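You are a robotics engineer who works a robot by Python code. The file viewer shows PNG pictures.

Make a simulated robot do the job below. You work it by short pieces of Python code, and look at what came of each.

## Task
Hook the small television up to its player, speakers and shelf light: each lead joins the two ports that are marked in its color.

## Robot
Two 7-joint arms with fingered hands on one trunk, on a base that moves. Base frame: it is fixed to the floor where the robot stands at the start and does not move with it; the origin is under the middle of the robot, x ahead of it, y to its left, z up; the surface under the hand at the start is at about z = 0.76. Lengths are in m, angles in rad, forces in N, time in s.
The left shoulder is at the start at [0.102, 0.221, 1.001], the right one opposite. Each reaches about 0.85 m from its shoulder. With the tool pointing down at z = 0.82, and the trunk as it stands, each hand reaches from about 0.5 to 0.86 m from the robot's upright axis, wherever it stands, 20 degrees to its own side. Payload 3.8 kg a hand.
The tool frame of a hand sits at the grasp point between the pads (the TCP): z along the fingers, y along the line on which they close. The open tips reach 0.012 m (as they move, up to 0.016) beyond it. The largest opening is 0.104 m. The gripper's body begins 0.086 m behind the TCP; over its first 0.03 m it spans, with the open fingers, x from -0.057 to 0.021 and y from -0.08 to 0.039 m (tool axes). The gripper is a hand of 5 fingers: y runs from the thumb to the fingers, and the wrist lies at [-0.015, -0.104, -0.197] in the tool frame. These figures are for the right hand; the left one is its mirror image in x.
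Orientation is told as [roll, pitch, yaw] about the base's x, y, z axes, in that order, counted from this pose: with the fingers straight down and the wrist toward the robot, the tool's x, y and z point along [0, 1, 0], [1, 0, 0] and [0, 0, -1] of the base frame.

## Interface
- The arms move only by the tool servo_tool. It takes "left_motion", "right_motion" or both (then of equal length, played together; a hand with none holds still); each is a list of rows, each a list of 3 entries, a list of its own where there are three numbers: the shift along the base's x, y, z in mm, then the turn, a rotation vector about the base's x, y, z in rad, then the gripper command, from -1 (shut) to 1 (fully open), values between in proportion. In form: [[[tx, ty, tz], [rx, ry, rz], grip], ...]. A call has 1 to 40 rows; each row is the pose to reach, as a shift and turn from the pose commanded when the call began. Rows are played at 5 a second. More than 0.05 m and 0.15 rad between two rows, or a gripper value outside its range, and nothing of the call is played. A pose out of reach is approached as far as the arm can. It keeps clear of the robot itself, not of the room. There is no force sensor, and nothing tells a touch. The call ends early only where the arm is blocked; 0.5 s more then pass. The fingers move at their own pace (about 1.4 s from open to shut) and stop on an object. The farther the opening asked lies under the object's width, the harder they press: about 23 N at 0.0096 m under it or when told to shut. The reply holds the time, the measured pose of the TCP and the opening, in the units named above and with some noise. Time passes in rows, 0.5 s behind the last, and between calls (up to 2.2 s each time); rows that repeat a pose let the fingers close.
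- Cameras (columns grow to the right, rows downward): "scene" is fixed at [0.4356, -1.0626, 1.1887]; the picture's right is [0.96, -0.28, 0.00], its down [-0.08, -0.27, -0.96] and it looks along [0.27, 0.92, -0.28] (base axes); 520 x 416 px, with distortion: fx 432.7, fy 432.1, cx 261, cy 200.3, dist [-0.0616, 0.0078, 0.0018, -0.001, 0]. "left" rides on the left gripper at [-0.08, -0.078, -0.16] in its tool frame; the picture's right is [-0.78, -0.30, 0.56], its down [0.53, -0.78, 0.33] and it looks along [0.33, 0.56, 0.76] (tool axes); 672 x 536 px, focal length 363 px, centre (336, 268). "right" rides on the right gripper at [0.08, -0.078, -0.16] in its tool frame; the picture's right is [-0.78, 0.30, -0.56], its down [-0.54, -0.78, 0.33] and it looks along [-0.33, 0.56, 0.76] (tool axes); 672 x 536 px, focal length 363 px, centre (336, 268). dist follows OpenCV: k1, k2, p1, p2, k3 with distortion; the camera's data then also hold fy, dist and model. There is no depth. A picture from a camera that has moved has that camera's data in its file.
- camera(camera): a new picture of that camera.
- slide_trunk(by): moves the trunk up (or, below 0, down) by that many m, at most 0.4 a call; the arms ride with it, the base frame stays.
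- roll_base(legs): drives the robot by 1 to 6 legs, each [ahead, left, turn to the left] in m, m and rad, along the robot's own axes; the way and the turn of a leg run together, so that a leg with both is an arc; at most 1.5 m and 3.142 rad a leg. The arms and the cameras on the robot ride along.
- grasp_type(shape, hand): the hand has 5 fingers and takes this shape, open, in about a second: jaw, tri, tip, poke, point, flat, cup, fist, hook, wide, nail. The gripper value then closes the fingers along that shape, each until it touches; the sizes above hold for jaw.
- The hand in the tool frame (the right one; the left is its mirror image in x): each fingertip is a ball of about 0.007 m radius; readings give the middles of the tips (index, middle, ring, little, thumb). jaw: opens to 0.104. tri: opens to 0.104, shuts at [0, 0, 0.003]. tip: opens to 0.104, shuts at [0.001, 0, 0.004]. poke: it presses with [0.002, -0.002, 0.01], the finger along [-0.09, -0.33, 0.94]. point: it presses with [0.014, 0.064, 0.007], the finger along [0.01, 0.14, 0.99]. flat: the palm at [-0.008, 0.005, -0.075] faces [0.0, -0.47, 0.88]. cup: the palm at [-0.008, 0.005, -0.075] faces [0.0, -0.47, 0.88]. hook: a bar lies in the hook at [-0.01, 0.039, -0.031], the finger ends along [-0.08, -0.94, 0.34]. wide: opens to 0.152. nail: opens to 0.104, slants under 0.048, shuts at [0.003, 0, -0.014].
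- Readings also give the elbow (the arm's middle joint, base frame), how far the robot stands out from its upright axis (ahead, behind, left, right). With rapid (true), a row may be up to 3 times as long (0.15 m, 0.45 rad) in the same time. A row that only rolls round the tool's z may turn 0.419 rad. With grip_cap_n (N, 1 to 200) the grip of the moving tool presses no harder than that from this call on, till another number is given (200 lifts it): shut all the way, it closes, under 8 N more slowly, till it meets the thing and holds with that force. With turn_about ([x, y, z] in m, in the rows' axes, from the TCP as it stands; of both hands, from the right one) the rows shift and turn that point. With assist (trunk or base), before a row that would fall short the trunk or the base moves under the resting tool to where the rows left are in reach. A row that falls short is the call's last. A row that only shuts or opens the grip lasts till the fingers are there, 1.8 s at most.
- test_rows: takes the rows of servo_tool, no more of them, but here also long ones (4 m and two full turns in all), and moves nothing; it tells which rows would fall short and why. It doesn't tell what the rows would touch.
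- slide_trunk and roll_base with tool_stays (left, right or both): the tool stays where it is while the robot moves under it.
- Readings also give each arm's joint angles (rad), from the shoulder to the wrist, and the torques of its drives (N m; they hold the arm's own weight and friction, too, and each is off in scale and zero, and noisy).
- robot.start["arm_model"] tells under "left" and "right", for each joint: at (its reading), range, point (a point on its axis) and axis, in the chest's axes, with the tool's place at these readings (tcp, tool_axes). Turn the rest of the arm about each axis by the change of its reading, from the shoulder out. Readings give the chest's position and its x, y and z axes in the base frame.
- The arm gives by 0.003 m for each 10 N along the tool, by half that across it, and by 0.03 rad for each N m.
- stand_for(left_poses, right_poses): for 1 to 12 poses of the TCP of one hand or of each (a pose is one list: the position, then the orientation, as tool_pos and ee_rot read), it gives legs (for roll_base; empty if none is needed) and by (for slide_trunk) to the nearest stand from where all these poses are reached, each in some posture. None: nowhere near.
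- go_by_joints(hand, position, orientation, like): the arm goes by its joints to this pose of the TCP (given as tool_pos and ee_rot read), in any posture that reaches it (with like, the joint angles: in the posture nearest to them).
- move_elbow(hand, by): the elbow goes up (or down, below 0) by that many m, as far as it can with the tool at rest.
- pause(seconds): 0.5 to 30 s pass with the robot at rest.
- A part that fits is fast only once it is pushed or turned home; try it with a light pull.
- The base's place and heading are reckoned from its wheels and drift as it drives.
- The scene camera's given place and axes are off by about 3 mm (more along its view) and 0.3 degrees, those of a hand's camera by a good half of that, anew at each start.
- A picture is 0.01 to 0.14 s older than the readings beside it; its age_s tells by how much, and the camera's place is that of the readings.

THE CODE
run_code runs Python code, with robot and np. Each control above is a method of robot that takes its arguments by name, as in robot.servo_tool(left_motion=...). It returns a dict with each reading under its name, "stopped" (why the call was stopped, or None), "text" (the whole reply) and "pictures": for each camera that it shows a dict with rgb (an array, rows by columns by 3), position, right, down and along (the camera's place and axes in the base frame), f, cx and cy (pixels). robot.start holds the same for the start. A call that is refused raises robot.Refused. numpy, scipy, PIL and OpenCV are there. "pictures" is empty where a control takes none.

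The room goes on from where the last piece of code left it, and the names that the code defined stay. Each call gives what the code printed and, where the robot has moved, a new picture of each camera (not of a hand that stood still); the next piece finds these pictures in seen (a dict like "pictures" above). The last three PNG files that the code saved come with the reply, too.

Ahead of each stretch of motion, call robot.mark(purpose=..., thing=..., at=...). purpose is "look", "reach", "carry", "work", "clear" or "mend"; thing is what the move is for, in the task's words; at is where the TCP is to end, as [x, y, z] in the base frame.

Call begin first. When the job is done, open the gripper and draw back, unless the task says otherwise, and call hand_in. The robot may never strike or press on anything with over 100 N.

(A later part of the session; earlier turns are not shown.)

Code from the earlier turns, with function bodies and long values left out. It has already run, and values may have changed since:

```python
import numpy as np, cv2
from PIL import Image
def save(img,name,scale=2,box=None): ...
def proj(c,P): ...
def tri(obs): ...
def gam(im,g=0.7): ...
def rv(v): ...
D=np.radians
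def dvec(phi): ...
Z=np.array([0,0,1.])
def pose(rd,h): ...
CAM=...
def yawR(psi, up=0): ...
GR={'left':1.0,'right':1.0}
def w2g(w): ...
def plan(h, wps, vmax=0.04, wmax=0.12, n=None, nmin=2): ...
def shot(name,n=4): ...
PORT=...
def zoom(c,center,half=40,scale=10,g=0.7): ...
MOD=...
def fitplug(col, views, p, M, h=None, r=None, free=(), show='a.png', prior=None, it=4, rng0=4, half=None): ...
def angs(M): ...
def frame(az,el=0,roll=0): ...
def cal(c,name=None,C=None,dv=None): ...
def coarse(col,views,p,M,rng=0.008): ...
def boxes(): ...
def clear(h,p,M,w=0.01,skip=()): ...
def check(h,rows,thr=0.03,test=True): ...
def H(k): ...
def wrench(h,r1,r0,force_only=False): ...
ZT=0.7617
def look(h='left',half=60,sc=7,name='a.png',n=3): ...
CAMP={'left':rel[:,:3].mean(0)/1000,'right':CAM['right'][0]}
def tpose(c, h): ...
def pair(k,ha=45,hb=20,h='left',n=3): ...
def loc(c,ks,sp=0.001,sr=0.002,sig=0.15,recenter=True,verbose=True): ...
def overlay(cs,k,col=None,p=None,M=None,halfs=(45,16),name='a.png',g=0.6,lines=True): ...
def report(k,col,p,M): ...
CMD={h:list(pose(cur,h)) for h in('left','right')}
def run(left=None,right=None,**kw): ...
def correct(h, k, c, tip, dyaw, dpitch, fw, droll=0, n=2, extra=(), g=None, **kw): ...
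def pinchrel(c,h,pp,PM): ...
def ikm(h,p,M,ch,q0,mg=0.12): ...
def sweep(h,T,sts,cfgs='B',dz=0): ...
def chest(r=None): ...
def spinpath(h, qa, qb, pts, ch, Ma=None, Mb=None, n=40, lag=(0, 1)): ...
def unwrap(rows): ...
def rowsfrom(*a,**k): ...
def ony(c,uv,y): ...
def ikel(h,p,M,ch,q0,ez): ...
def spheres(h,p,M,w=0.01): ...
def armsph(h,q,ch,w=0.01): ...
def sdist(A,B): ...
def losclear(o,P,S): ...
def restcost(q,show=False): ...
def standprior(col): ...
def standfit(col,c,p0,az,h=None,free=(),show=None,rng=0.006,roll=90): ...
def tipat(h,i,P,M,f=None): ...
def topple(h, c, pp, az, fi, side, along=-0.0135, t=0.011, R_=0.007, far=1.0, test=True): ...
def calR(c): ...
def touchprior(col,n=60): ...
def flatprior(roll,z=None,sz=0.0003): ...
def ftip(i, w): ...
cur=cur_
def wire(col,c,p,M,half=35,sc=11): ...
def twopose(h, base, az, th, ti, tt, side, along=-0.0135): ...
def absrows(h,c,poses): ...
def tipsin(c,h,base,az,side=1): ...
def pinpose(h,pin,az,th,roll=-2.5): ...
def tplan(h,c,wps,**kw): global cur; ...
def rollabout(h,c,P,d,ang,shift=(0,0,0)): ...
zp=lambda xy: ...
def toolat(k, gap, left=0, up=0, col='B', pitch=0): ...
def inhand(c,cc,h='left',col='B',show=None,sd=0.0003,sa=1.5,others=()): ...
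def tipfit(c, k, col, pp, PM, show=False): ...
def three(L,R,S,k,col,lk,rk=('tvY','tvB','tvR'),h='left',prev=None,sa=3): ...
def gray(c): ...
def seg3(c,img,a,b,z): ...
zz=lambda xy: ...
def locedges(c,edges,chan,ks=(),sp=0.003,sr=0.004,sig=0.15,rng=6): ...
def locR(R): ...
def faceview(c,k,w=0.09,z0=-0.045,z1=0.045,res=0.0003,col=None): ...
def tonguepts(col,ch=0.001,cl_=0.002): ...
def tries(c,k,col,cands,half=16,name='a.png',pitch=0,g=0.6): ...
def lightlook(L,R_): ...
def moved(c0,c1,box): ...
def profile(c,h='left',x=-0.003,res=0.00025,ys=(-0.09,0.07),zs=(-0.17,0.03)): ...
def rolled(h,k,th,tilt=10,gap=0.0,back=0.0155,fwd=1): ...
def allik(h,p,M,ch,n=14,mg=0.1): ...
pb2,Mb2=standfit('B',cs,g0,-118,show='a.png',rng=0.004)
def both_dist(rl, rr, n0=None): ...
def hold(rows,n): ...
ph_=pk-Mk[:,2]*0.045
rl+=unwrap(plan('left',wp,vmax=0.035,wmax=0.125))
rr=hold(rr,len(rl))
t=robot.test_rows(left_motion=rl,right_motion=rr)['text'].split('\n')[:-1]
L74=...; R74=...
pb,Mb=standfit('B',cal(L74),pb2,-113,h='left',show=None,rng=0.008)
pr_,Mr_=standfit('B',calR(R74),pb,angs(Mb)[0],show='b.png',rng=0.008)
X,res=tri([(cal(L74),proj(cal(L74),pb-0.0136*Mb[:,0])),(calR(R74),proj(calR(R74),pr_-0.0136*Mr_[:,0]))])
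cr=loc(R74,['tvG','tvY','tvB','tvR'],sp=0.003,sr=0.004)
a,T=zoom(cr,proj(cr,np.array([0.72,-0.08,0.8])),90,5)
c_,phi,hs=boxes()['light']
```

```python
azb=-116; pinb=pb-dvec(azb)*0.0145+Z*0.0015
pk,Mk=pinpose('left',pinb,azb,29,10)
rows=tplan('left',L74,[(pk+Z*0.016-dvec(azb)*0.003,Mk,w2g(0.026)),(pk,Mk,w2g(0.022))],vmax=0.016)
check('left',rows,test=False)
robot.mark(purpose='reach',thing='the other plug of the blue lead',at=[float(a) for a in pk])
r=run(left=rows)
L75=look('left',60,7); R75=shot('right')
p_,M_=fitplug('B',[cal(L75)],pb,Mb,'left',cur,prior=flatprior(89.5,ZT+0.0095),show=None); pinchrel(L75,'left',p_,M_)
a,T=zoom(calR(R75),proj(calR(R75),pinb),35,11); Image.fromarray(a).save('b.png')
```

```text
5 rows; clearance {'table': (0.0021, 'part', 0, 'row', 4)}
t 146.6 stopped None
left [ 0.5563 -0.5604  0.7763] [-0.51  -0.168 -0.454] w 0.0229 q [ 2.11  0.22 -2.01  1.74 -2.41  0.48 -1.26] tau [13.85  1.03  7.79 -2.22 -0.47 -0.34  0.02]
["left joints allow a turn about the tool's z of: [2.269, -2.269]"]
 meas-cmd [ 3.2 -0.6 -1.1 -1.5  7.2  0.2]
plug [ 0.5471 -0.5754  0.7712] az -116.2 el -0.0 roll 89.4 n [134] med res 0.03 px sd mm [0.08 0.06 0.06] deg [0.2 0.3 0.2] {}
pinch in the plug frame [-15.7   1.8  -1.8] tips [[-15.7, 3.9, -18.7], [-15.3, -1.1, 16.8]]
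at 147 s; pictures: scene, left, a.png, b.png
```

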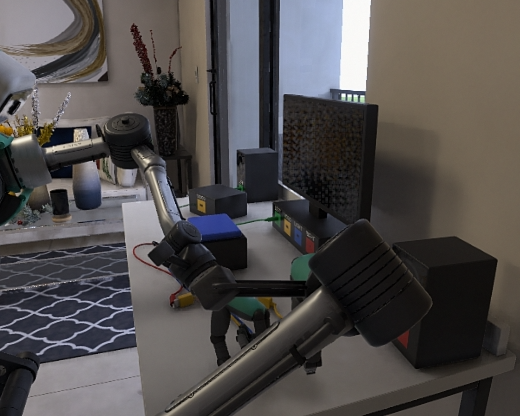

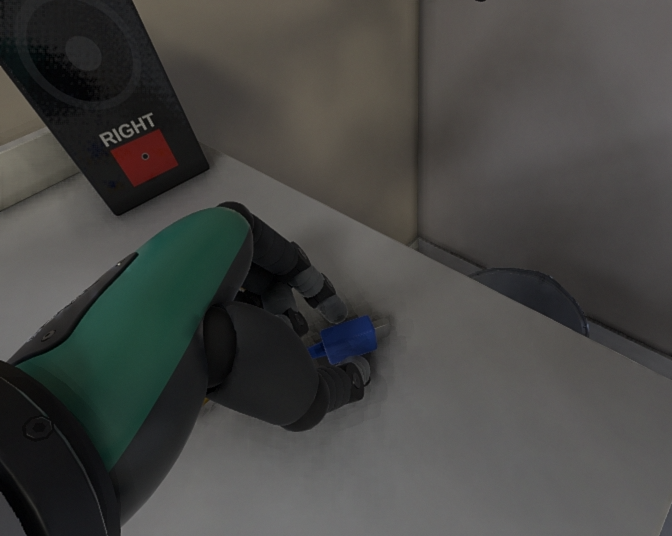

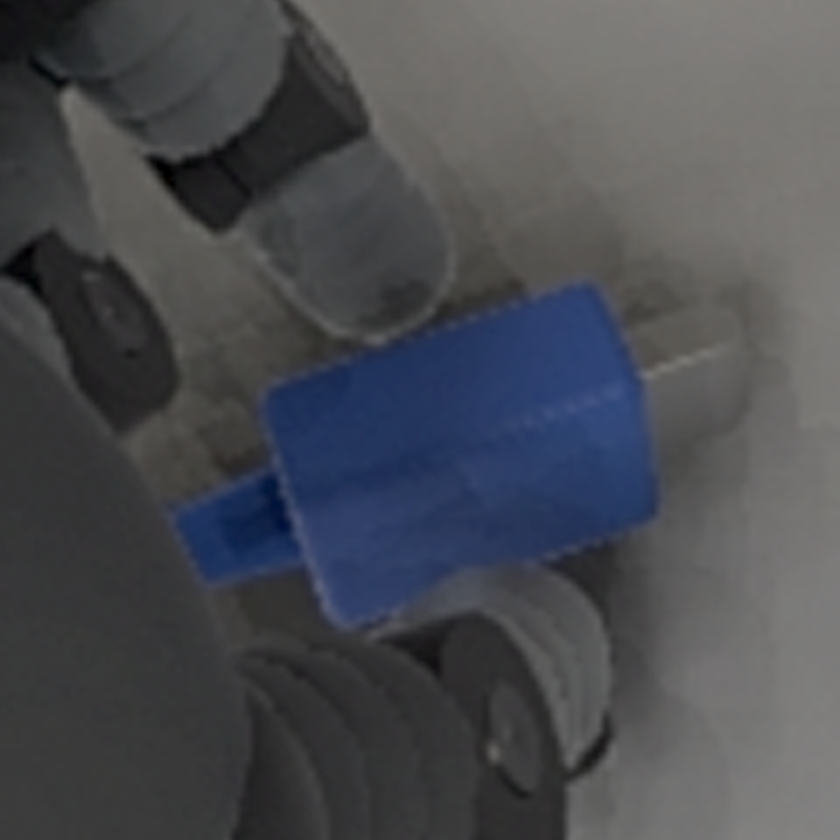

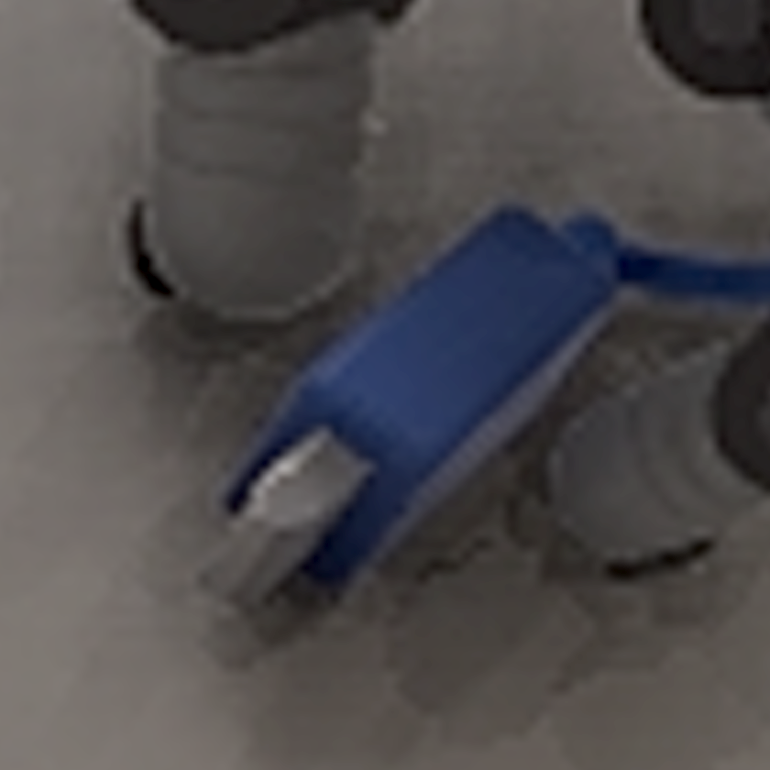

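```python
sh=[float(a) for a in M_@np.array([1.0,0,1.0])]
r=run(left=[[sh,[0,0,0],w2g(0.017)],[sh,[0,0,0],w2g(0.012)],[sh,[0,0,0],-1]],grip_cap_n=10)
L76=look('left',60,7); R76=shot('right')
p_,M_=fitplug('B',[cal(L76)],p_,M_,'left',cur,prior=touchprior('B'),show='c.png'); pinchrel(L76,'left',p_,M_)
p2_,M2_=standfit('B',calR(R76),pr_,-116,h='left',show=None,rng=0.003); p2_,M2_=fitplug('B',[calR(R76)],p2_,M2_,'left',cur,prior=touchprior('B'),show='b.png')
```

```text
t 148.0 stopped None
left [ 0.5546 -0.5615  0.7756] [-0.51  -0.168 -0.454] w 0.015 q [ 2.11  0.22 -2.    1.74 -2.42  0.48 -1.26] tau [14.47  0.78  7.71 -1.55 -0.34 -0.16  0.02]
["left joints allow a turn about the tool's z of: [2.269, -2.269]"]
 meas-cmd [ 2.9 -1.3 -1.8 -1.5  7.2  0.2]
plug [ 0.5457 -0.5749  0.7713] az -117.3 el -0.5 roll 91.4 n [118] med res 0.02 px sd mm [0.09 0.07 0.11] deg [0.7 0.5 0.5] {}
pinch in the plug frame [-14.8   1.7  -2.2] tips [[-14.2, 3.4, -11.9], [-15.0, 1.4, 10.3]]
plug [ 0.5496 -0.5706  0.7712] az -113.4 el 0.0 roll 90.0 n [43] med res 0.00 px sd mm [0.21 0.21 0.06] deg [0.3 0.7 0.2] {}
plug [ 0.5489 -0.5713  0.7735] az -115.3 el 4.6 roll 93.2 n [40] med res 0.00 px sd mm [0.4  0.44 1.2 ] deg [2.3 1.7 2.7] {}
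at 148 s; pictures: scene, left, a.png, c.png, b.png
```

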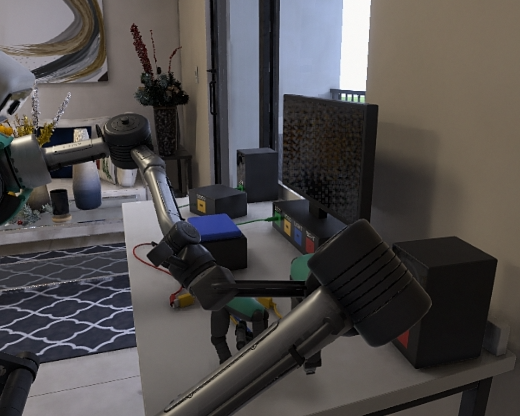

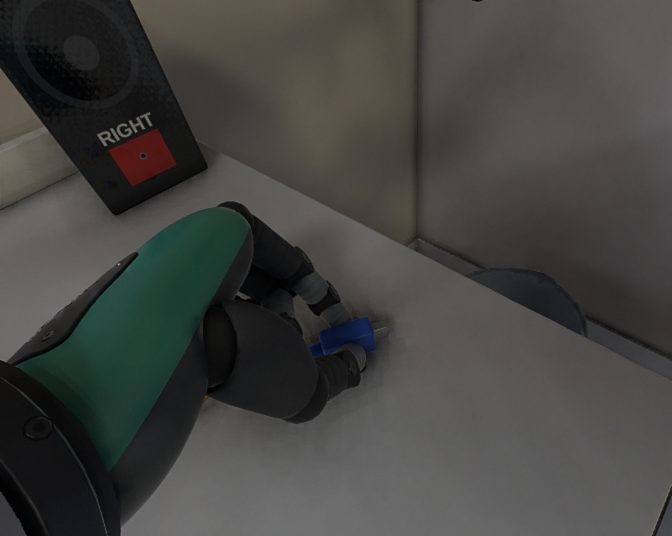

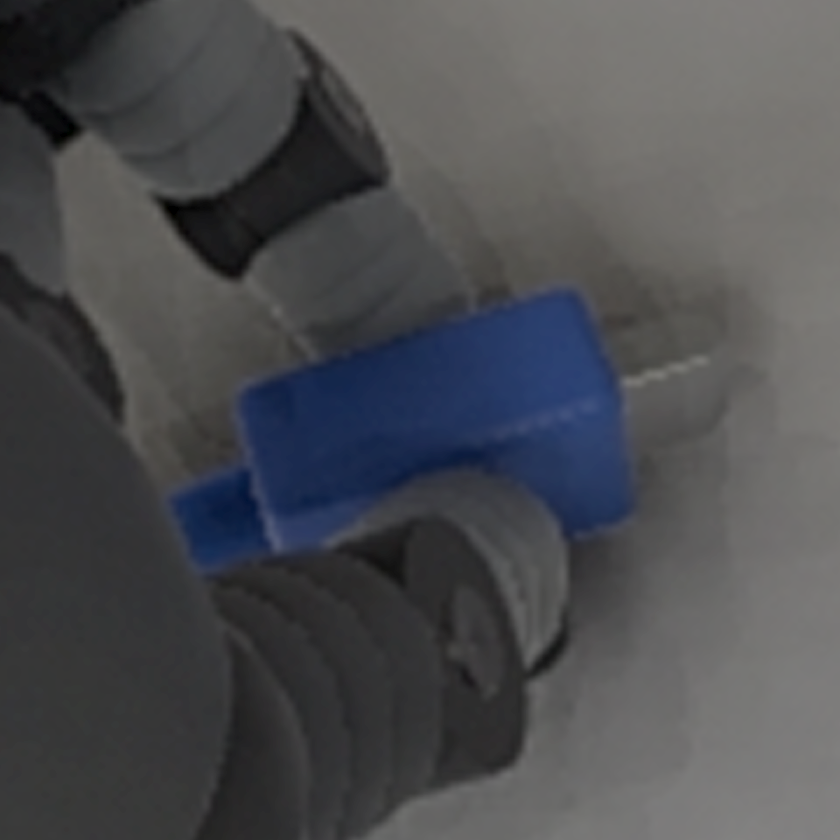

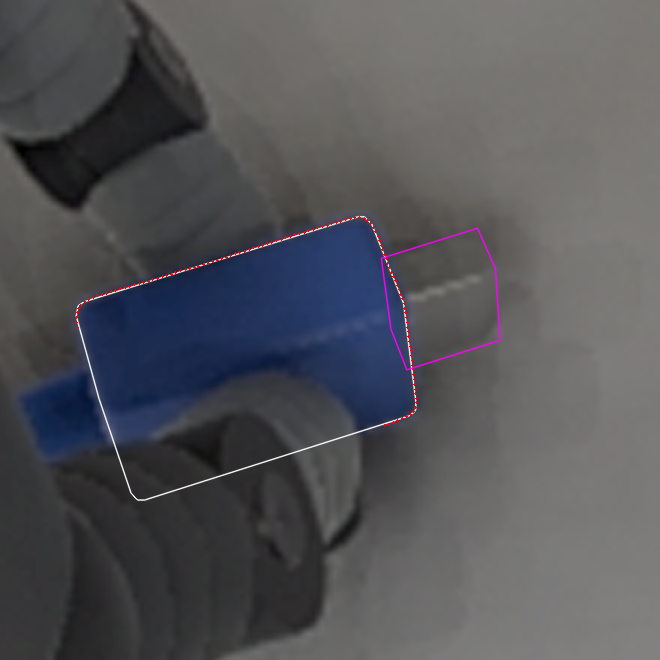

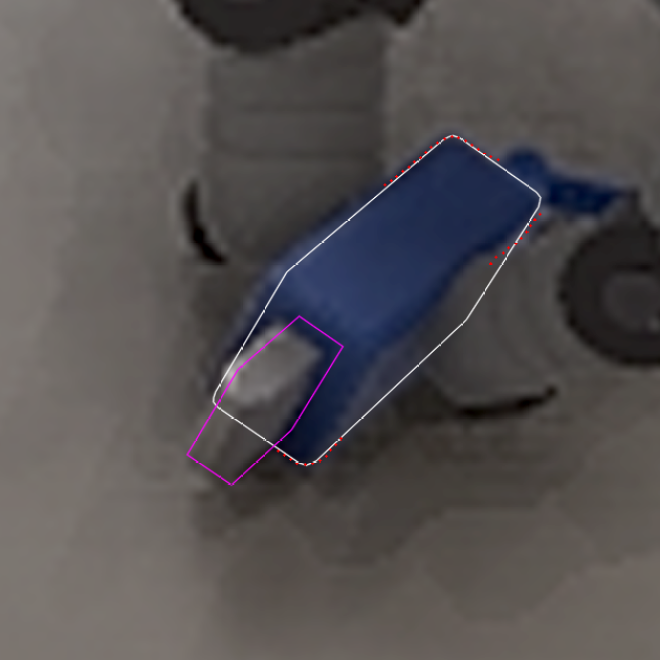

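```python
pt,Mt=tpose(L76,'left'); PT=Mt.T@(p_-pt); MT=Mt.T@M_; print(PT,MT)
pf,Mf=toolat('tvB',-0.009); print({a:(round(float(b[0]),4),b[1]) for a,b in clear('left',pf,Mf,0.007).items() if b[0]<0.035})
wp=[(pt+[-0.035,0.0,0.012],rv(Z*D(3))@Mt,-1),(pt+[-0.085,0.005,0.035],rv(Z*D(14))@Mt,-1),(pt+[-0.105,0.01,0.085],rv(Z*D(25))@Mt,-1)]
rows=tplan('left',L76,wp,vmax=0.018); check('left',rows)
```

```text
[-0.0122 -0.0028  0.012 ] [[-0.8695 -0.491  -0.0533]
 [-0.0213  0.1452 -0.9892]
 [ 0.4935 -0.859  -0.1367]]
{'light': (0.0253, 21), 'tvbase': (0.0064, 6), 'table': (0.0015, 12)}
11 rows; clearance {'table': (0.0034, 'part', 0, 'row', 0)}
['every row is in reach']
at 148 s; pictures: scene
```

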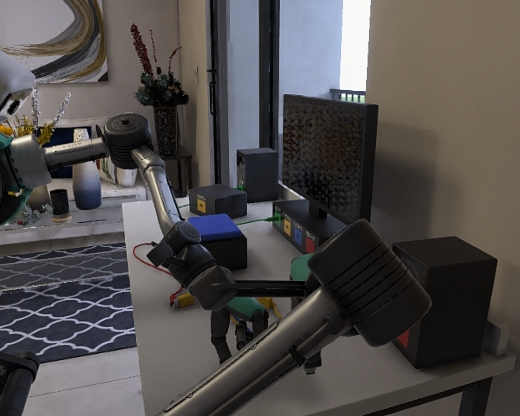

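```python
robot.mark(purpose='carry',thing='blue lead plug to the TV',at=[float(a) for a in wp[-1][0]])
r=run(left=rows)
L77=look('left',60,7); R77=shot('right'); S77=shot('scene')
save(gam(R77['rgb']),'b.png',3,(40,0,380,340)); save(gam(S77['rgb']),'c.png',5,(110,220,330,416))
```

```text
t 150.6 stopped None
left [ 0.4474 -0.5506  0.8603] [-0.508 -0.172 -0.017] w 0.0129 q [ 2.18  0.14 -1.72  2.15 -2.37  1.34 -0.81] tau [11.49  1.76  8.31 -2.25 -0.9   0.2  -0.09]
["left joints allow a turn about the tool's z of: [3.142, -5.236]"]
 meas-cmd [ 0.7 -0.4 -2.1 -2.5  1.8  1.2]
at 151 s; pictures: scene, left, a.png, b.png, c.png
```

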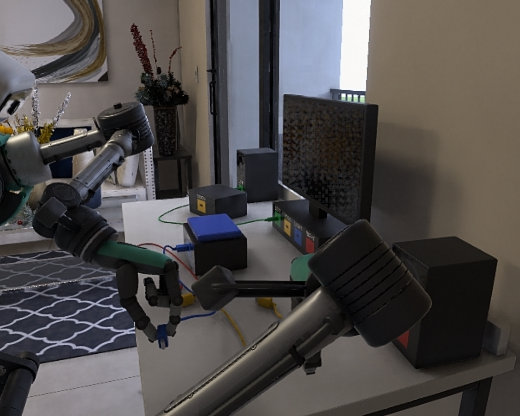

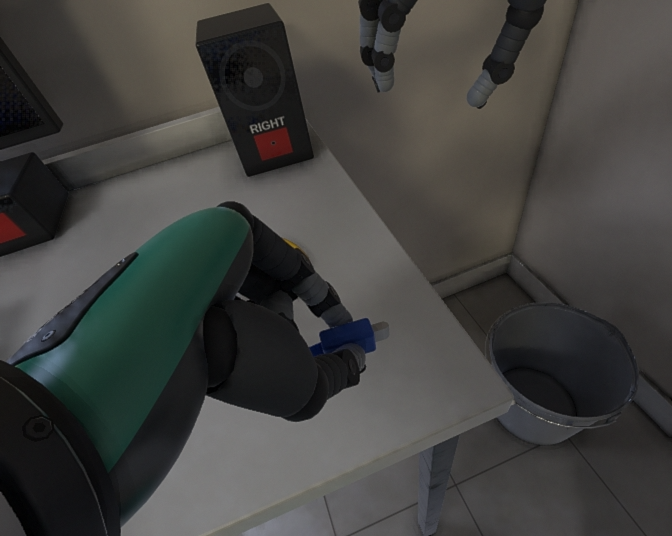

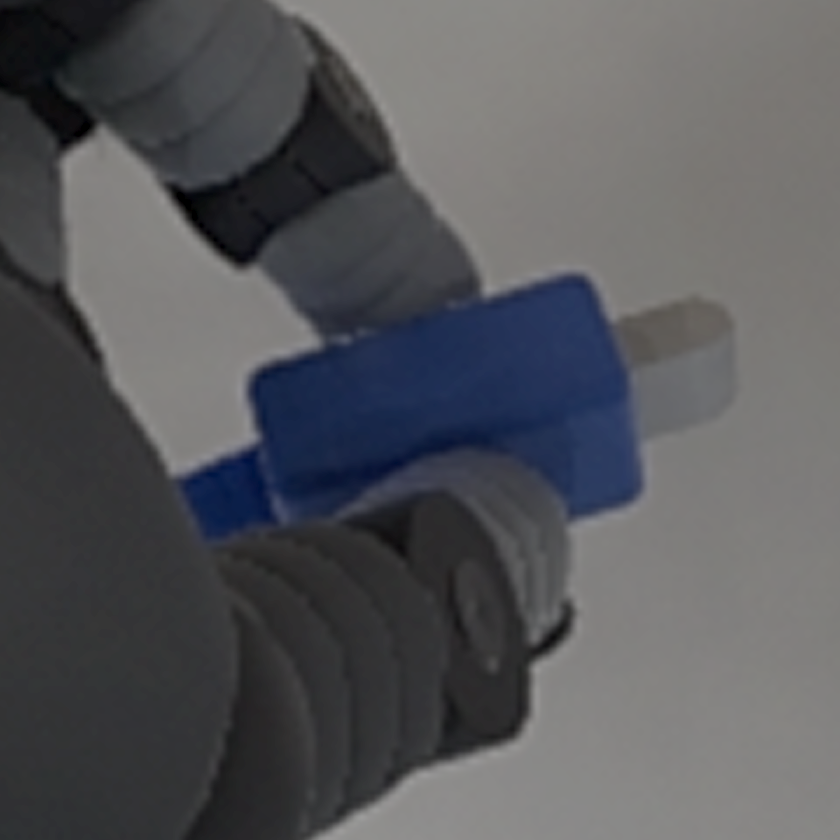

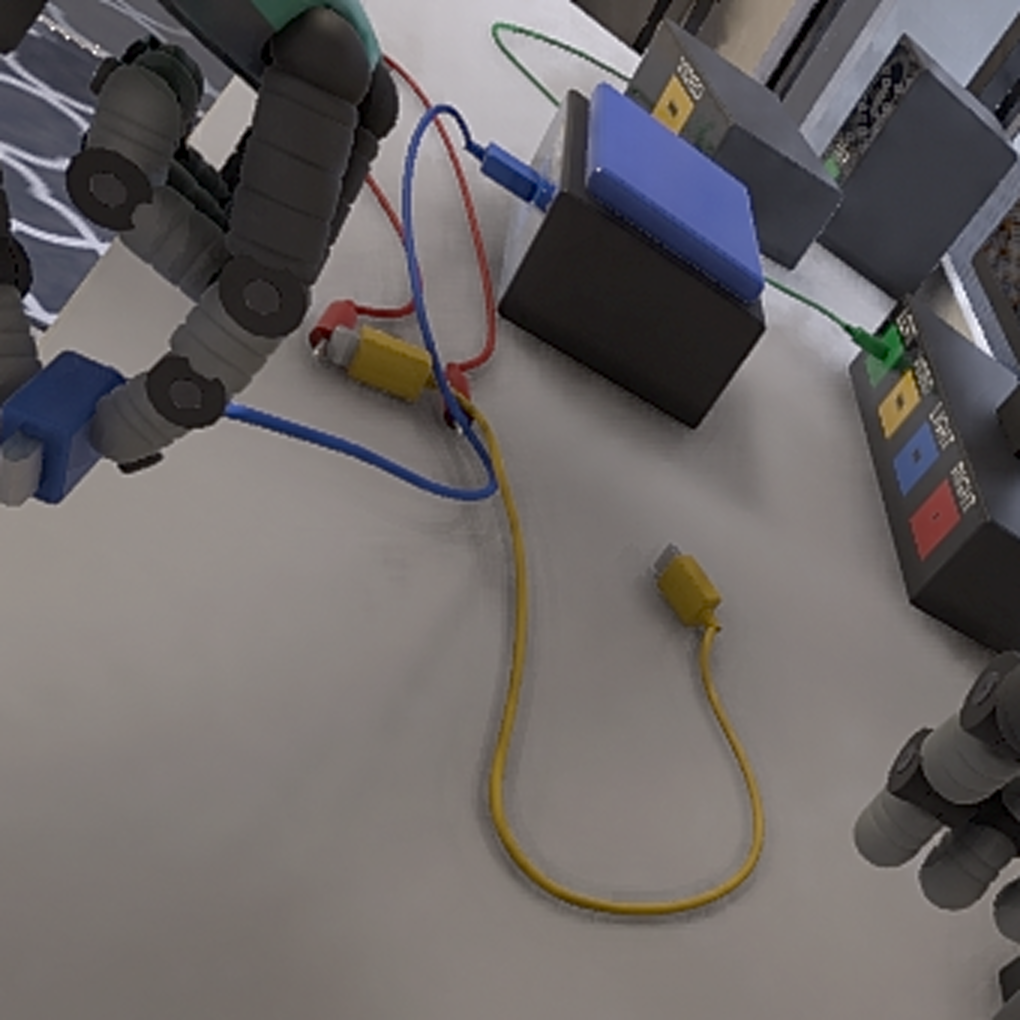

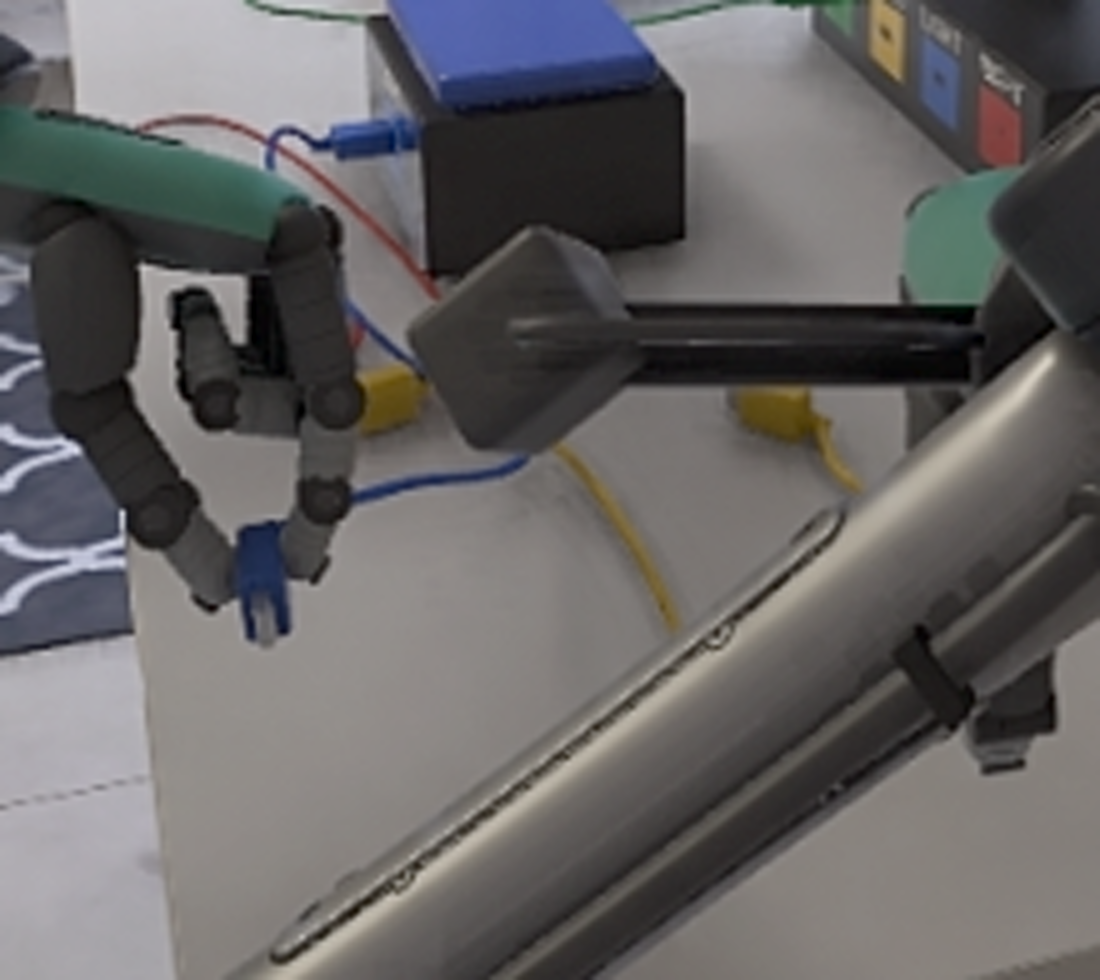

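```python
pp,PM=inhand(L77,cal(L77),sd=0.0005,sa=10,show='a.png')
pt,Mt=tpose(L77,'left'); print(Mt.T@(pp-pt)); print(Mt.T@PM); print(cur['left_fingertips'])
pinchrel(L77,'left',pp,PM)
ppr,PMr=fitplug('B',[calR(R77)],coarse('B',[calR(R77)],pp,PM,0.006),PM,'left',cur,show='b.png')
```

```text
plug [ 0.4462 -0.5676  0.8554] az -92.8 el -0.2 roll 93.6 n [102] med res 0.04 px sd mm [0.1  0.06 0.14] deg [0.5 0.5 0.5] {}
in hand shift [ 0.17 -0.2   0.3 ] [ 2.  -0.6  0.5]
[-0.0122 -0.0031  0.0122]
[[-0.8745 -0.4843 -0.0269]
 [-0.0308  0.1109 -0.9934]
 [ 0.484  -0.8679 -0.1119]]
[[-0.0009, 0.0098, 0.0037], [0.008, -0.0021, -0.0588], [0.0246, -0.0031, -0.0662], [0.037, -0.0068, -0.0702], [-0.0004, -0.0124, 0.002]]
pinch in the plug frame [-15.    2.   -2.4] tips [[-14.4, 3.3, -12.2], [-15.0, 2.1, 10.1]]
plug [ 0.4475 -0.5583  0.8511] az -96.9 el -3.6 roll 100.5 n [81] med res 0.10 px sd mm [0.67 2.57 2.55] deg [1.3 1.5 2.3] {}
at 151 s; pictures: a.png, b.png
```

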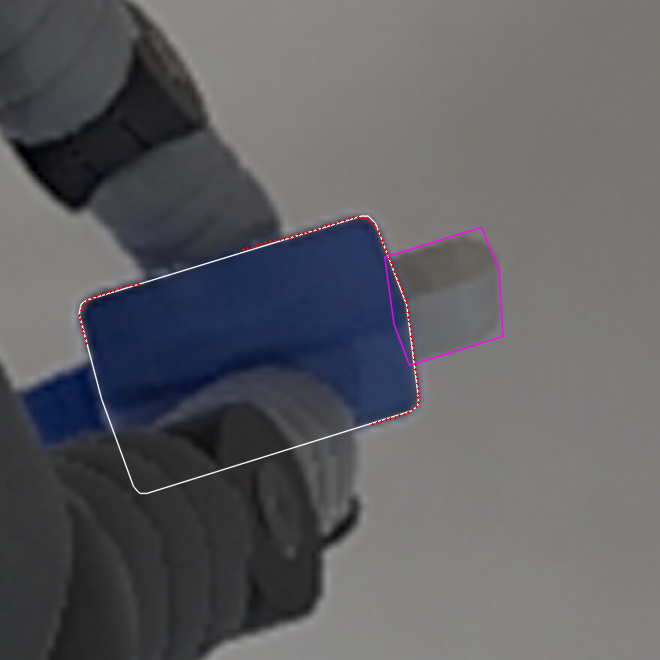

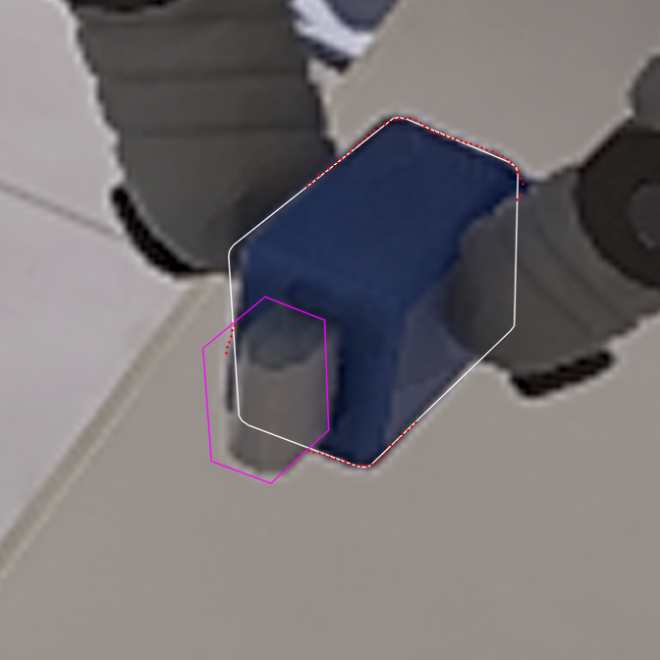

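```python
PT=Mt.T@(pp-pt); MT=Mt.T@PM
def toolat2(k,gap,left=0,up=0,col='B',pitch=0,roll=0,yaw=0):
    Mp=frame(PORT[k][1]+yaw,pitch,roll); M=Mp@MT.T
    return H(k)+left*dvec(PORT[k][1]+90)+up*Z-dvec(PORT[k][1])*gap-Mp[:,0]*MOD[col]['pin']-M@PT,M
for ro in(-2,0,2):
    pf,Mf=toolat2('tvB',0.003,roll=ro); print(ro,{a:(round(float(b[0]),4),b[1]) for a,b in clear('left',pf,Mf,0.007).items() if b[0]<0.035})
ch=chest(); qa=np.array(cur['left_joint angles']); qr=np.array(cur['right_joint angles'])
pe,Me=toolat2('tvB',0.007,0,0.012,roll=2)
qb,e=ikm('left',pe,Me,ch,np.array([2.0,0.9,-1.8,1.16,-1.0,0.8,-1.0])); print(qb.round(2),e)
SLf=armsph('left',qb,ch)[0]
def camof(h,p,M):
    A=(M@CAM[h][1].T).T if False else None
    R_=CAM[h][1]@M.T
    return dict(position=p+M@CAMP[h],right=R_[0],down=R_[1],along=R_[2],f=363,cx=336,cy=268)
c_=camof('right',*pose(cur,'right')); print(proj(c_,H('tvB')),proj(cal(R77),H('tvB')))
def viewsearch(targets,SL,ymax,qr,ch,xs,ys,zs,psis=(45,60,75,90),ups=(0,10,20,30),top=12,dmin=0.06,wv=1.0):
    res=[]
    for x in xs:
      for y in ys:
        for z in zs:
          for psi in psis:
            for up in ups:
                M=yawR(psi,up); p=np.array([x,y,z]); c_=camof('right',p,M); S=spheres('right',p,M,0.06); S=np.vstack([S,np.r_[p+M@[-0.011,0.037,0.0],0.01],np.r_[p+M@[-0.043,0.038,-0.012],0.01]])
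                if (S[:,1]+S[:,3]).max()>ymax or (S[:,2]-S[:,3]).min()<ZT+0.075 or sdist(S,SL)<dmin: continue
                if min(v[0] for v in clear('right',p,M,0.06).values())<0.04: continue
                sc=0; ok=True
                for T_,az in targets:
                    uv=proj(c_,T_); v=T_-c_['position']; dd=np.linalg.norm(v); v/=dd
                    if v@c_['along']<0 or not(60<uv[0]<600 and 50<uv[1]<480) or losclear(c_['position'],T_,S[:23]).min()<0.012: ok=False
                    sc+=dd*(1/np.sqrt(1-(v@dvec(az+90))**2)+wv/np.sqrt(1-v[2]**2))
                if ok: res.append((sc,p,psi,up,uv.round(),dd,c_['position']))
    res.sort(key=lambda r:r[0]); n=0
    for sc,p,psi,up,uv,dd,cp in res:
        q,e=ikm('right',p,yawR(psi,up),ch,qr)
        if e<0.002:
            SR,_,_,J_=armsph('right',q,ch,0.06); print(round(sc,3),p,psi,up,uv,round(dd,2),'cam',cp.round(2),'q',q.round(2),'elbow',J_[3].round(2),'d',round(sdist(SR,SL),2)); n+=1
            if n>=top: break
viewsearch([(H('tvB'),2.6)],SLf,-0.27,qr,ch,np.arange(0.56,0.75,0.04),np.arange(-0.44,-0.29,0.03),(0.86,0.89,0.93))
```

```text
-2 {'light': (0.0162, 21), 'tvbase': (0.0187, 6), 'table': (-0.0005, 12)}
0 {'light': (0.0165, 21), 'tvbase': (0.0187, 6), 'table': (0.0006, 12)}
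2 {'light': (0.0171, 21), 'tvbase': (0.0187, 6), 'table': (0.0017, 12)}
[ 1.93  0.91 -1.81  1.17 -0.81  0.86 -1.09] 7.877653074080703e-08
[346.7675 150.7081] [344.4472 152.3191]
0.852 [ 0.72 -0.32  0.86] 45 0 [290. 116.] 0.35 cam [ 0.61 -0.32  1.02] q [ 1.66  0.14 -0.95  1.11  1.06 -1.31 -0.  ] elbow [ 0.42 -0.6   0.95] d 0.15
0.864 [ 0.72 -0.32  0.86] 45 10 [269. 146.] 0.36 cam [ 0.59 -0.34  1.  ] q [ 1.51  0.22 -0.85  1.31  0.97 -1.2   0.02] elbow [ 0.41 -0.63  0.91] d 0.15
0.881 [ 0.68 -0.32  0.86] 45 0 [326. 119.] 0.37 cam [ 0.57 -0.32  1.02] q [ 1.51  0.16 -0.8   1.35  0.91 -1.45  0.07] elbow [ 0.41 -0.61  0.91] d 0.15
0.896 [ 0.72 -0.32  0.86] 60 0 [340. 145.] 0.36 cam [ 0.61 -0.35  1.02] q [ 1.67  0.09 -0.88  0.96  1.2  -1.34 -0.36] elbow [ 0.42 -0.59  0.95] d 0.14
0.897 [ 0.68 -0.32  0.86] 45 10 [302. 151.] 0.38 cam [ 0.55 -0.34  1.  ] q [ 1.42  0.27 -0.81  1.53  0.9  -1.28  0.11] elbow [ 0.4  -0.64  0.89] d 0.16
0.9 [ 0.72 -0.35  0.86] 45 0 [280.  86.] 0.36 cam [ 0.61 -0.35  1.02] q [ 1.62  0.21 -0.9   1.17  1.06 -1.35 -0.03] elbow [ 0.42 -0.62  0.94] d 0.17
0.918 [ 0.72 -0.35  0.86] 45 10 [257. 121.] 0.38 cam [ 0.59 -0.37  1.  ] q [ 1.49  0.29 -0.82  1.36  1.   -1.22 -0.01] elbow [ 0.4  -0.65  0.9 ] d 0.18
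0.918 [ 0.64 -0.32  0.86] 45 0 [357. 123.] 0.4 cam [ 0.53 -0.32  1.02] q [ 1.43  0.2  -0.78  1.56  0.87 -1.53  0.16] elbow [ 0.4  -0.62  0.89] d 0.17
0.919 [ 0.72 -0.32  0.86] 60 10 [317. 173.] 0.37 cam [ 0.6  -0.37  1.  ] q [ 1.6   0.24 -0.93  1.16  1.3  -1.16 -0.33] elbow [ 0.41 -0.63  0.93] d 0.15
0.919 [ 0.72 -0.32  0.89] 45 30 [213. 227.] 0.39 cam [ 0.56 -0.37  0.99] q [ 1.28  0.29 -0.68  1.57  0.86 -0.96 -0.  ] elbow [ 0.38 -0.65  0.85] d 0.17
0.92 [ 0.72 -0.32  0.89] 45 0 [276. 136.] 0.37 cam [ 0.61 -0.32  1.05] q [ 1.71  0.13 -0.92  1.08  1.07 -1.36 -0.01] elbow [ 0.42 -0.6   0.96] d 0.16
0.921 [ 0.72 -0.32  0.89] 45 20 [234. 197.] 0.38 cam [ 0.57 -0.35  1.01] q [ 1.45  0.29 -0.79  1.46  0.94 -1.09  0.05] elbow [ 0.4  -0.65  0.89] d 0.17
at 151 s; pictures: none, as the robot has not moved
```

```python
pt,Mt=tpose(L77,'left')
pts=[pt,[0.48,-0.52,0.96],[0.585,-0.43,1.02],[0.70,-0.31,0.985],[0.755,-0.19,0.915],pe+[0,-0.006,0.04],pe]
poses=spinpath('left',qa,qb,pts,ch,Mt,Me,n=50,lag=(0.03,0.85))
rl=rowsfrom('left',poses,-1,vmax=0.032,wmax=0.11,start=(pt,Mt))
pr_t,Mr_t=np.array([0.71,-0.33,0.865]),yawR(45,5)
rr=plan('right',[(np.array([0.665,-0.50,0.90]),yawR(62,13),None),(pr_t,Mr_t,None)],vmax=0.032)
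n0=len(rl)-len(rr); rr=[[[0,0,0],[0,0,0],GR['right']]]*n0+rr
check('left',rl,test=False); check('right',rr,test=False); both_dist(rl,rr)
print(robot.test_rows(left_motion=rl,right_motion=rr)['text'].split('\n')[:-1])
for i in range(0,len(rl),3):
    M=rv(rl[i][1])@Mt; p=pt+np.array(rl[i][0])/1000; print(i,(p+M@PT).round(3),np.round(angs(M@MT)), 'dist to light boot %.2f'%np.linalg.norm(p-[0.49,-0.13,0.8]))
```

```text
29 rows; clearance {'light': (0.0144, 'part', 20, 'row', 28), 'tvbase': (0.024, 'part', 6, 'row', 28), 'table': (0.0133, 'part', 12, 'row', 28)}
29 rows; clearance {}
arm distance [0.14 0.15 0.14 0.15 0.15 0.15 0.16 0.17 0.19 0.2  0.21 0.22 0.23 0.25 0.27 0.28 0.27 0.26 0.25 0.25 0.24 0.23 0.22 0.21 0.2  0.19 0.18 0.16 0.16]
end q [ 1.69  0.92 -1.42  1.18 -1.08  0.96 -0.99] [ 1.6   0.26 -0.95  1.3   1.07 -1.25  0.06]
['every row is in reach', 'left fingertips at the last pose, as now bent (base frame): [[0.769, -0.129, 0.799], [0.729, -0.084, 0.82], [0.711, -0.087, 0.822], [0.699, -0.09, 0.824], [0.769, -0.132, 0.821]]']
0 [ 0.448 -0.566  0.867] [-93.  -0.  94.] dist to light boot 0.43
3 [ 0.47  -0.546  0.938] [-84.  -1.  83.] dist to light boot 0.42
6 [ 0.512 -0.511  0.985] [-72.  -1.  70.] dist to light boot 0.41
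9 [ 0.574 -0.46   1.015] [-61.  -1.  57.] dist to light boot 0.39
12 [ 0.632 -0.409  1.013] [-50.  -0.  44.] dist to light boot 0.37
15 [ 0.688 -0.354  0.996] [-37.   0.  32.] dist to light boot 0.34
18 [ 0.729 -0.295  0.974] [-24.   0.  20.] dist to light boot 0.32
21 [ 0.76 -0.23  0.94] [-10.   0.  10.] dist to light boot 0.30
24 [ 0.778 -0.169  0.895] [ 3. -0.  2.] dist to light boot 0.29
27 [ 0.784 -0.134  0.824] [ 3. -0.  2.] dist to light boot 0.28
at 151 s; pictures: scene
```

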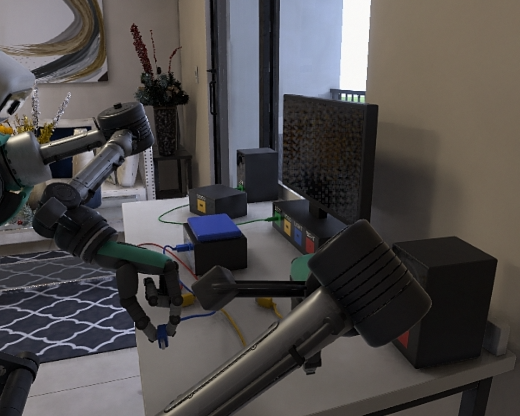

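```python
k='tvB'
robot.mark(purpose='carry',thing='blue lead plug to the TV',at=[float(a) for a in pe])
r=run(left=rl,right=rr)
L78,R78=pair(k,60,30)
```

```text
t 157.6 stopped None
left [ 0.7672 -0.13    0.8101] [-0.278  1.422  1.848] w 0.0126 q [ 1.56  0.89 -1.19  1.17 -1.22  1.03 -0.96] tau [15.47  2.05  7.88  1.43  0.54 -0.57  0.01]
right [ 0.7077 -0.3282  0.8648] [-0.004 -0.084  0.786] w 0.0602 q [ 1.48  0.15 -0.73  1.31  0.87 -1.38 -0.01] tau [16.73 -0.71  6.9   4.77  0.13  0.8  -0.09]
["left joints allow a turn about the tool's z of: [2.967, -0.698]", "right joints allow a turn about the tool's z of: [1.92, -0.873]"]
 meas-cmd [ 1.8 -2.3 -1.6 -1.2  3.7  3.2]
 meas-cmd [-2.8  0.6 -0.4 -3.7  0.9  0.4]
at 158 s; pictures: scene, right, left, c.png
```

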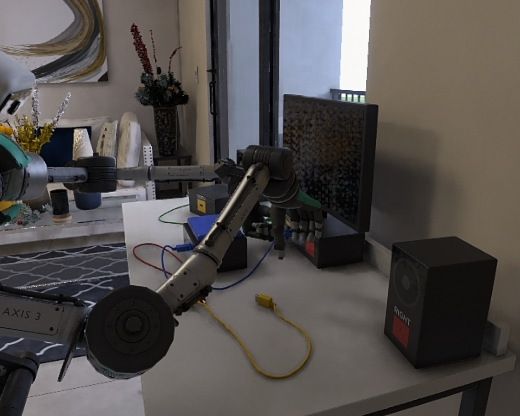

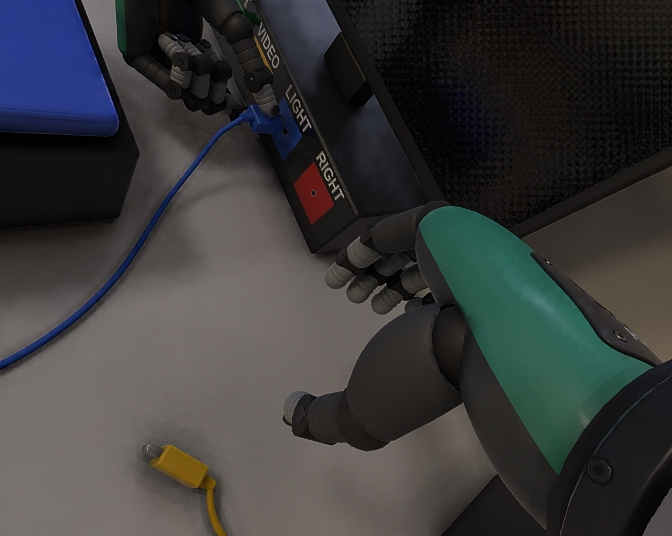

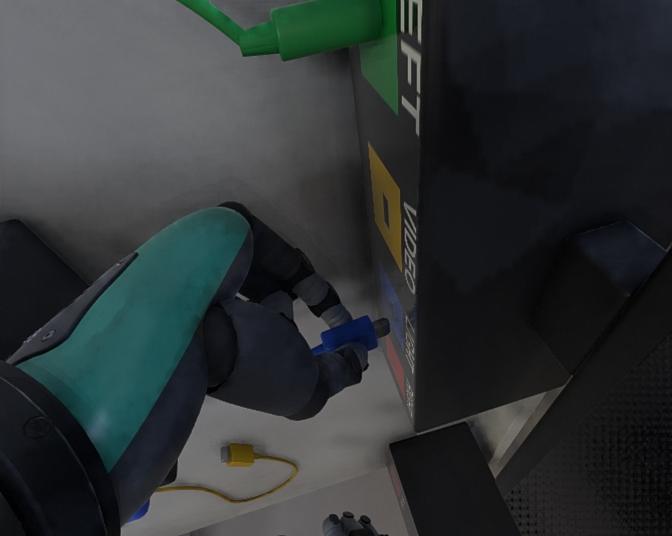

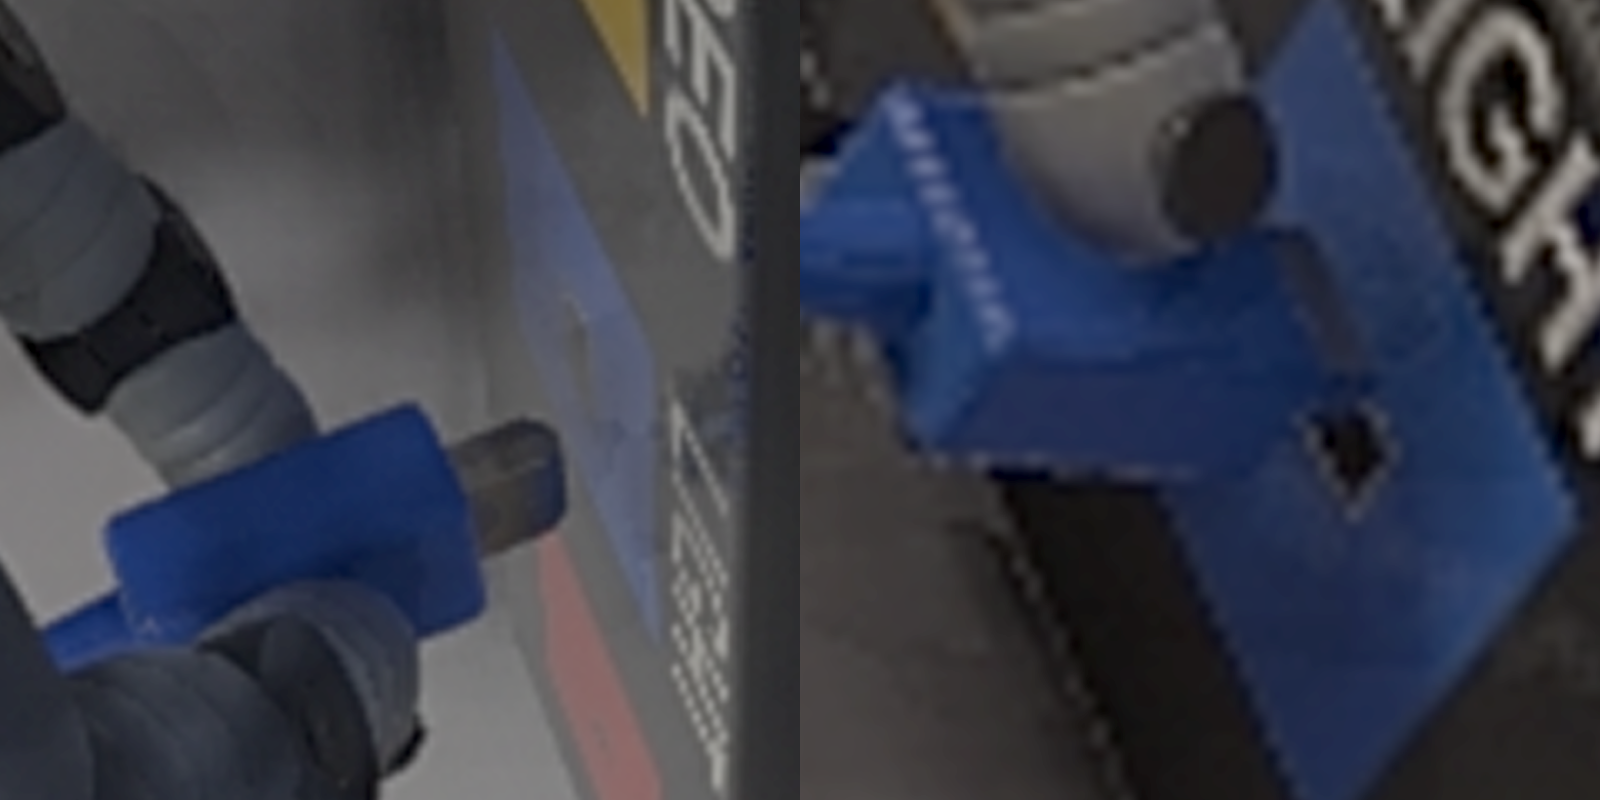

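```python
def tvlook(L,R_,kl,kr,col,sa=4,sd=0.001,h='left',halfs=(50,26),both=True):
    cl=loc(L,kl,sp=0.003,sr=0.004); cr=loc(R_,kr,sp=0.003,sr=0.004)
    p1,M1=inhand(L,cl,h,col,sd=0.0003,sa=sa); report(k,col,p1,M1)
    if both: p1,M1=inhand(L,cl,h,col,sd=sd,sa=sa,others=[cr]); report(k,col,p1,M1)
    overlay([cl,cr],k,col,p1,M1,halfs=halfs,name='a.png'); return p1,M1,cl,cr
pp,PM,cl,cr=tvlook(L78,R78,['tvY','tvB'],['tvR','tvB'],'B')
```

```text
left dv [-0.9 -0.   0.7  0.2 -0.6  1.3] res [ 0.1   0.03 -0.03 -0.07 -0.08 -0.05  0.12  0.04  0.2   0.09 -0.2   0.11 -0.29  0.02  0.07  0.01] e [np.float64(0.11), np.float64(0.12)]
right dv [-0.3  2.  -0.9 -4.2  0.9  0.9] res [-0.    0.1  -0.04  0.1   0.04  0.01  0.06  0.1  -0.03 -0.04  0.13 -1.51  0.14 -0.11  0.02  0.05] e [np.float64(0.02), np.float64(0.22)]
plug [ 0.7855 -0.1328  0.8107] az 5.0 el -3.6 roll 1.9 n [119] med res 0.05 px sd mm [0.07 0.09 0.07] deg [0.5 0.4 0.5] {}
in hand shift [ 1.07  0.71 -1.05] [0.  3.5 2. ]
tip: gap 5.78 left 0.29 up 10.28 mm; yaw 2.3 pitch -3.6 roll 1.9
plug [ 0.7858 -0.1346  0.8096] az 4.8 el -3.5 roll 1.8 n [83, 54] med res 0.14 px sd mm [0.06 0.18 0.12] deg [0.5 0.4 0.5] {}
in hand shift [ 1.26 -1.1  -2.04] [-0.2  3.4  1.8]
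tip: gap 5.59 left -1.52 up 9.25 mm; yaw 2.1 pitch -3.5 roll 1.8
at 158 s; pictures: a.png
```

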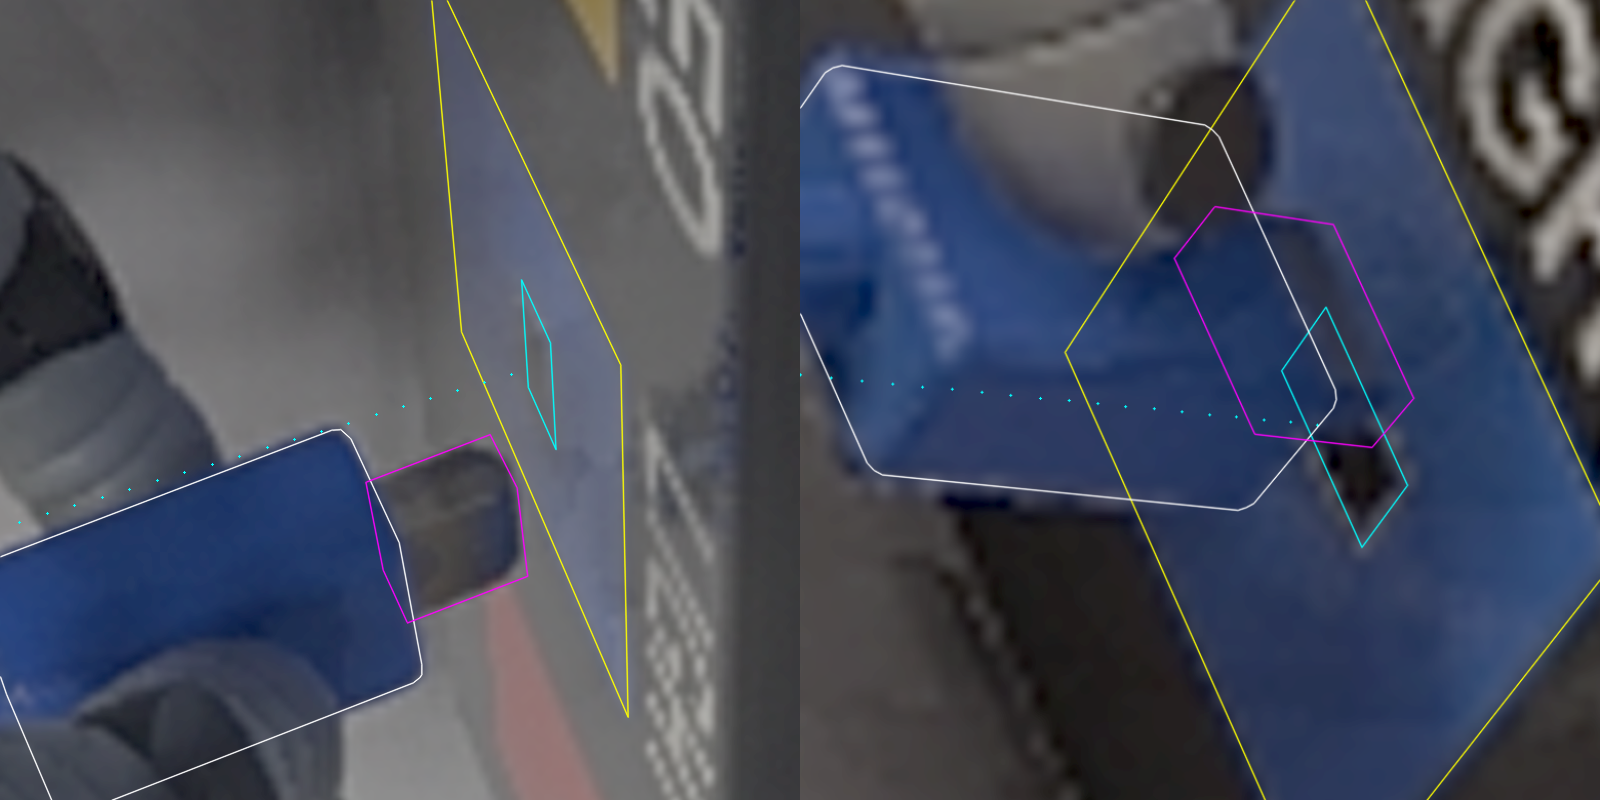

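```python
pre=cur
r=correct('left',k,L78,(5.6,-0.9,9.6),2.1,-1.2,3.0,n=3)
print(wrench('left',cur,pre,True))
L79,R79=pair(k,40,20,n=4)
pp,PM,cl,cr=tvlook(L79,R79,['tvY'],['tvR'],'B',sa=6)
```

```text
t 158.6 stopped None
left [ 0.7699 -0.127   0.8001] [-0.432  1.432  1.66 ] w 0.0119 q [ 1.54  0.87 -1.18  1.12 -1.2   1.04 -1.05] tau [15.22  3.14  7.6   1.17  0.64 -0.58 -0.02]
["left joints allow a turn about the tool's z of: [2.793, -0.524]"]
 meas-cmd [ 1.4 -1.3 -1.4 -8.   1.3  4.2]
[ 0.6063 -0.6189 -0.4386]
left dv [ 0.5  1.7  0.6  1.1 -0.5  1.4] res [ 0.1   0.11 -0.08 -0.05 -0.11 -0.13  0.08  0.05] e [np.float64(0.09)]
right dv [-0.6  0.4 -0.6  0.4  0.2  0.2] res [-0.02  0.01 -0.01  0.02  0.01 -0.02 -0.01 -0.02] e [np.float64(0.02)]
plug [ 0.7876 -0.1323  0.8003] az 2.0 el -2.4 roll 3.0 n [82] med res 0.07 px sd mm [0.08 0.09 0.07] deg [0.5 0.5 0.5] {}
in hand shift [ 0.8   0.59 -0.91] [1.3 3.6 1.2]
tip: gap 3.73 left 0.21 up 0.09 mm; yaw -0.6 pitch -2.4 roll 3.0
plug [ 0.7878 -0.1344  0.799 ] az 2.1 el -2.2 roll 2.3 n [78, 61] med res 0.11 px sd mm [0.06 0.13 0.09] deg [0.5 0.4 0.4] {}
in hand shift [ 1.04 -1.52 -2.1 ] [0.6 3.3 1.2]
tip: gap 3.54 left -1.87 up -1.12 mm; yaw -0.6 pitch -2.2 roll 2.3
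at 159 s; pictures: scene, left, c.png, a.png
```

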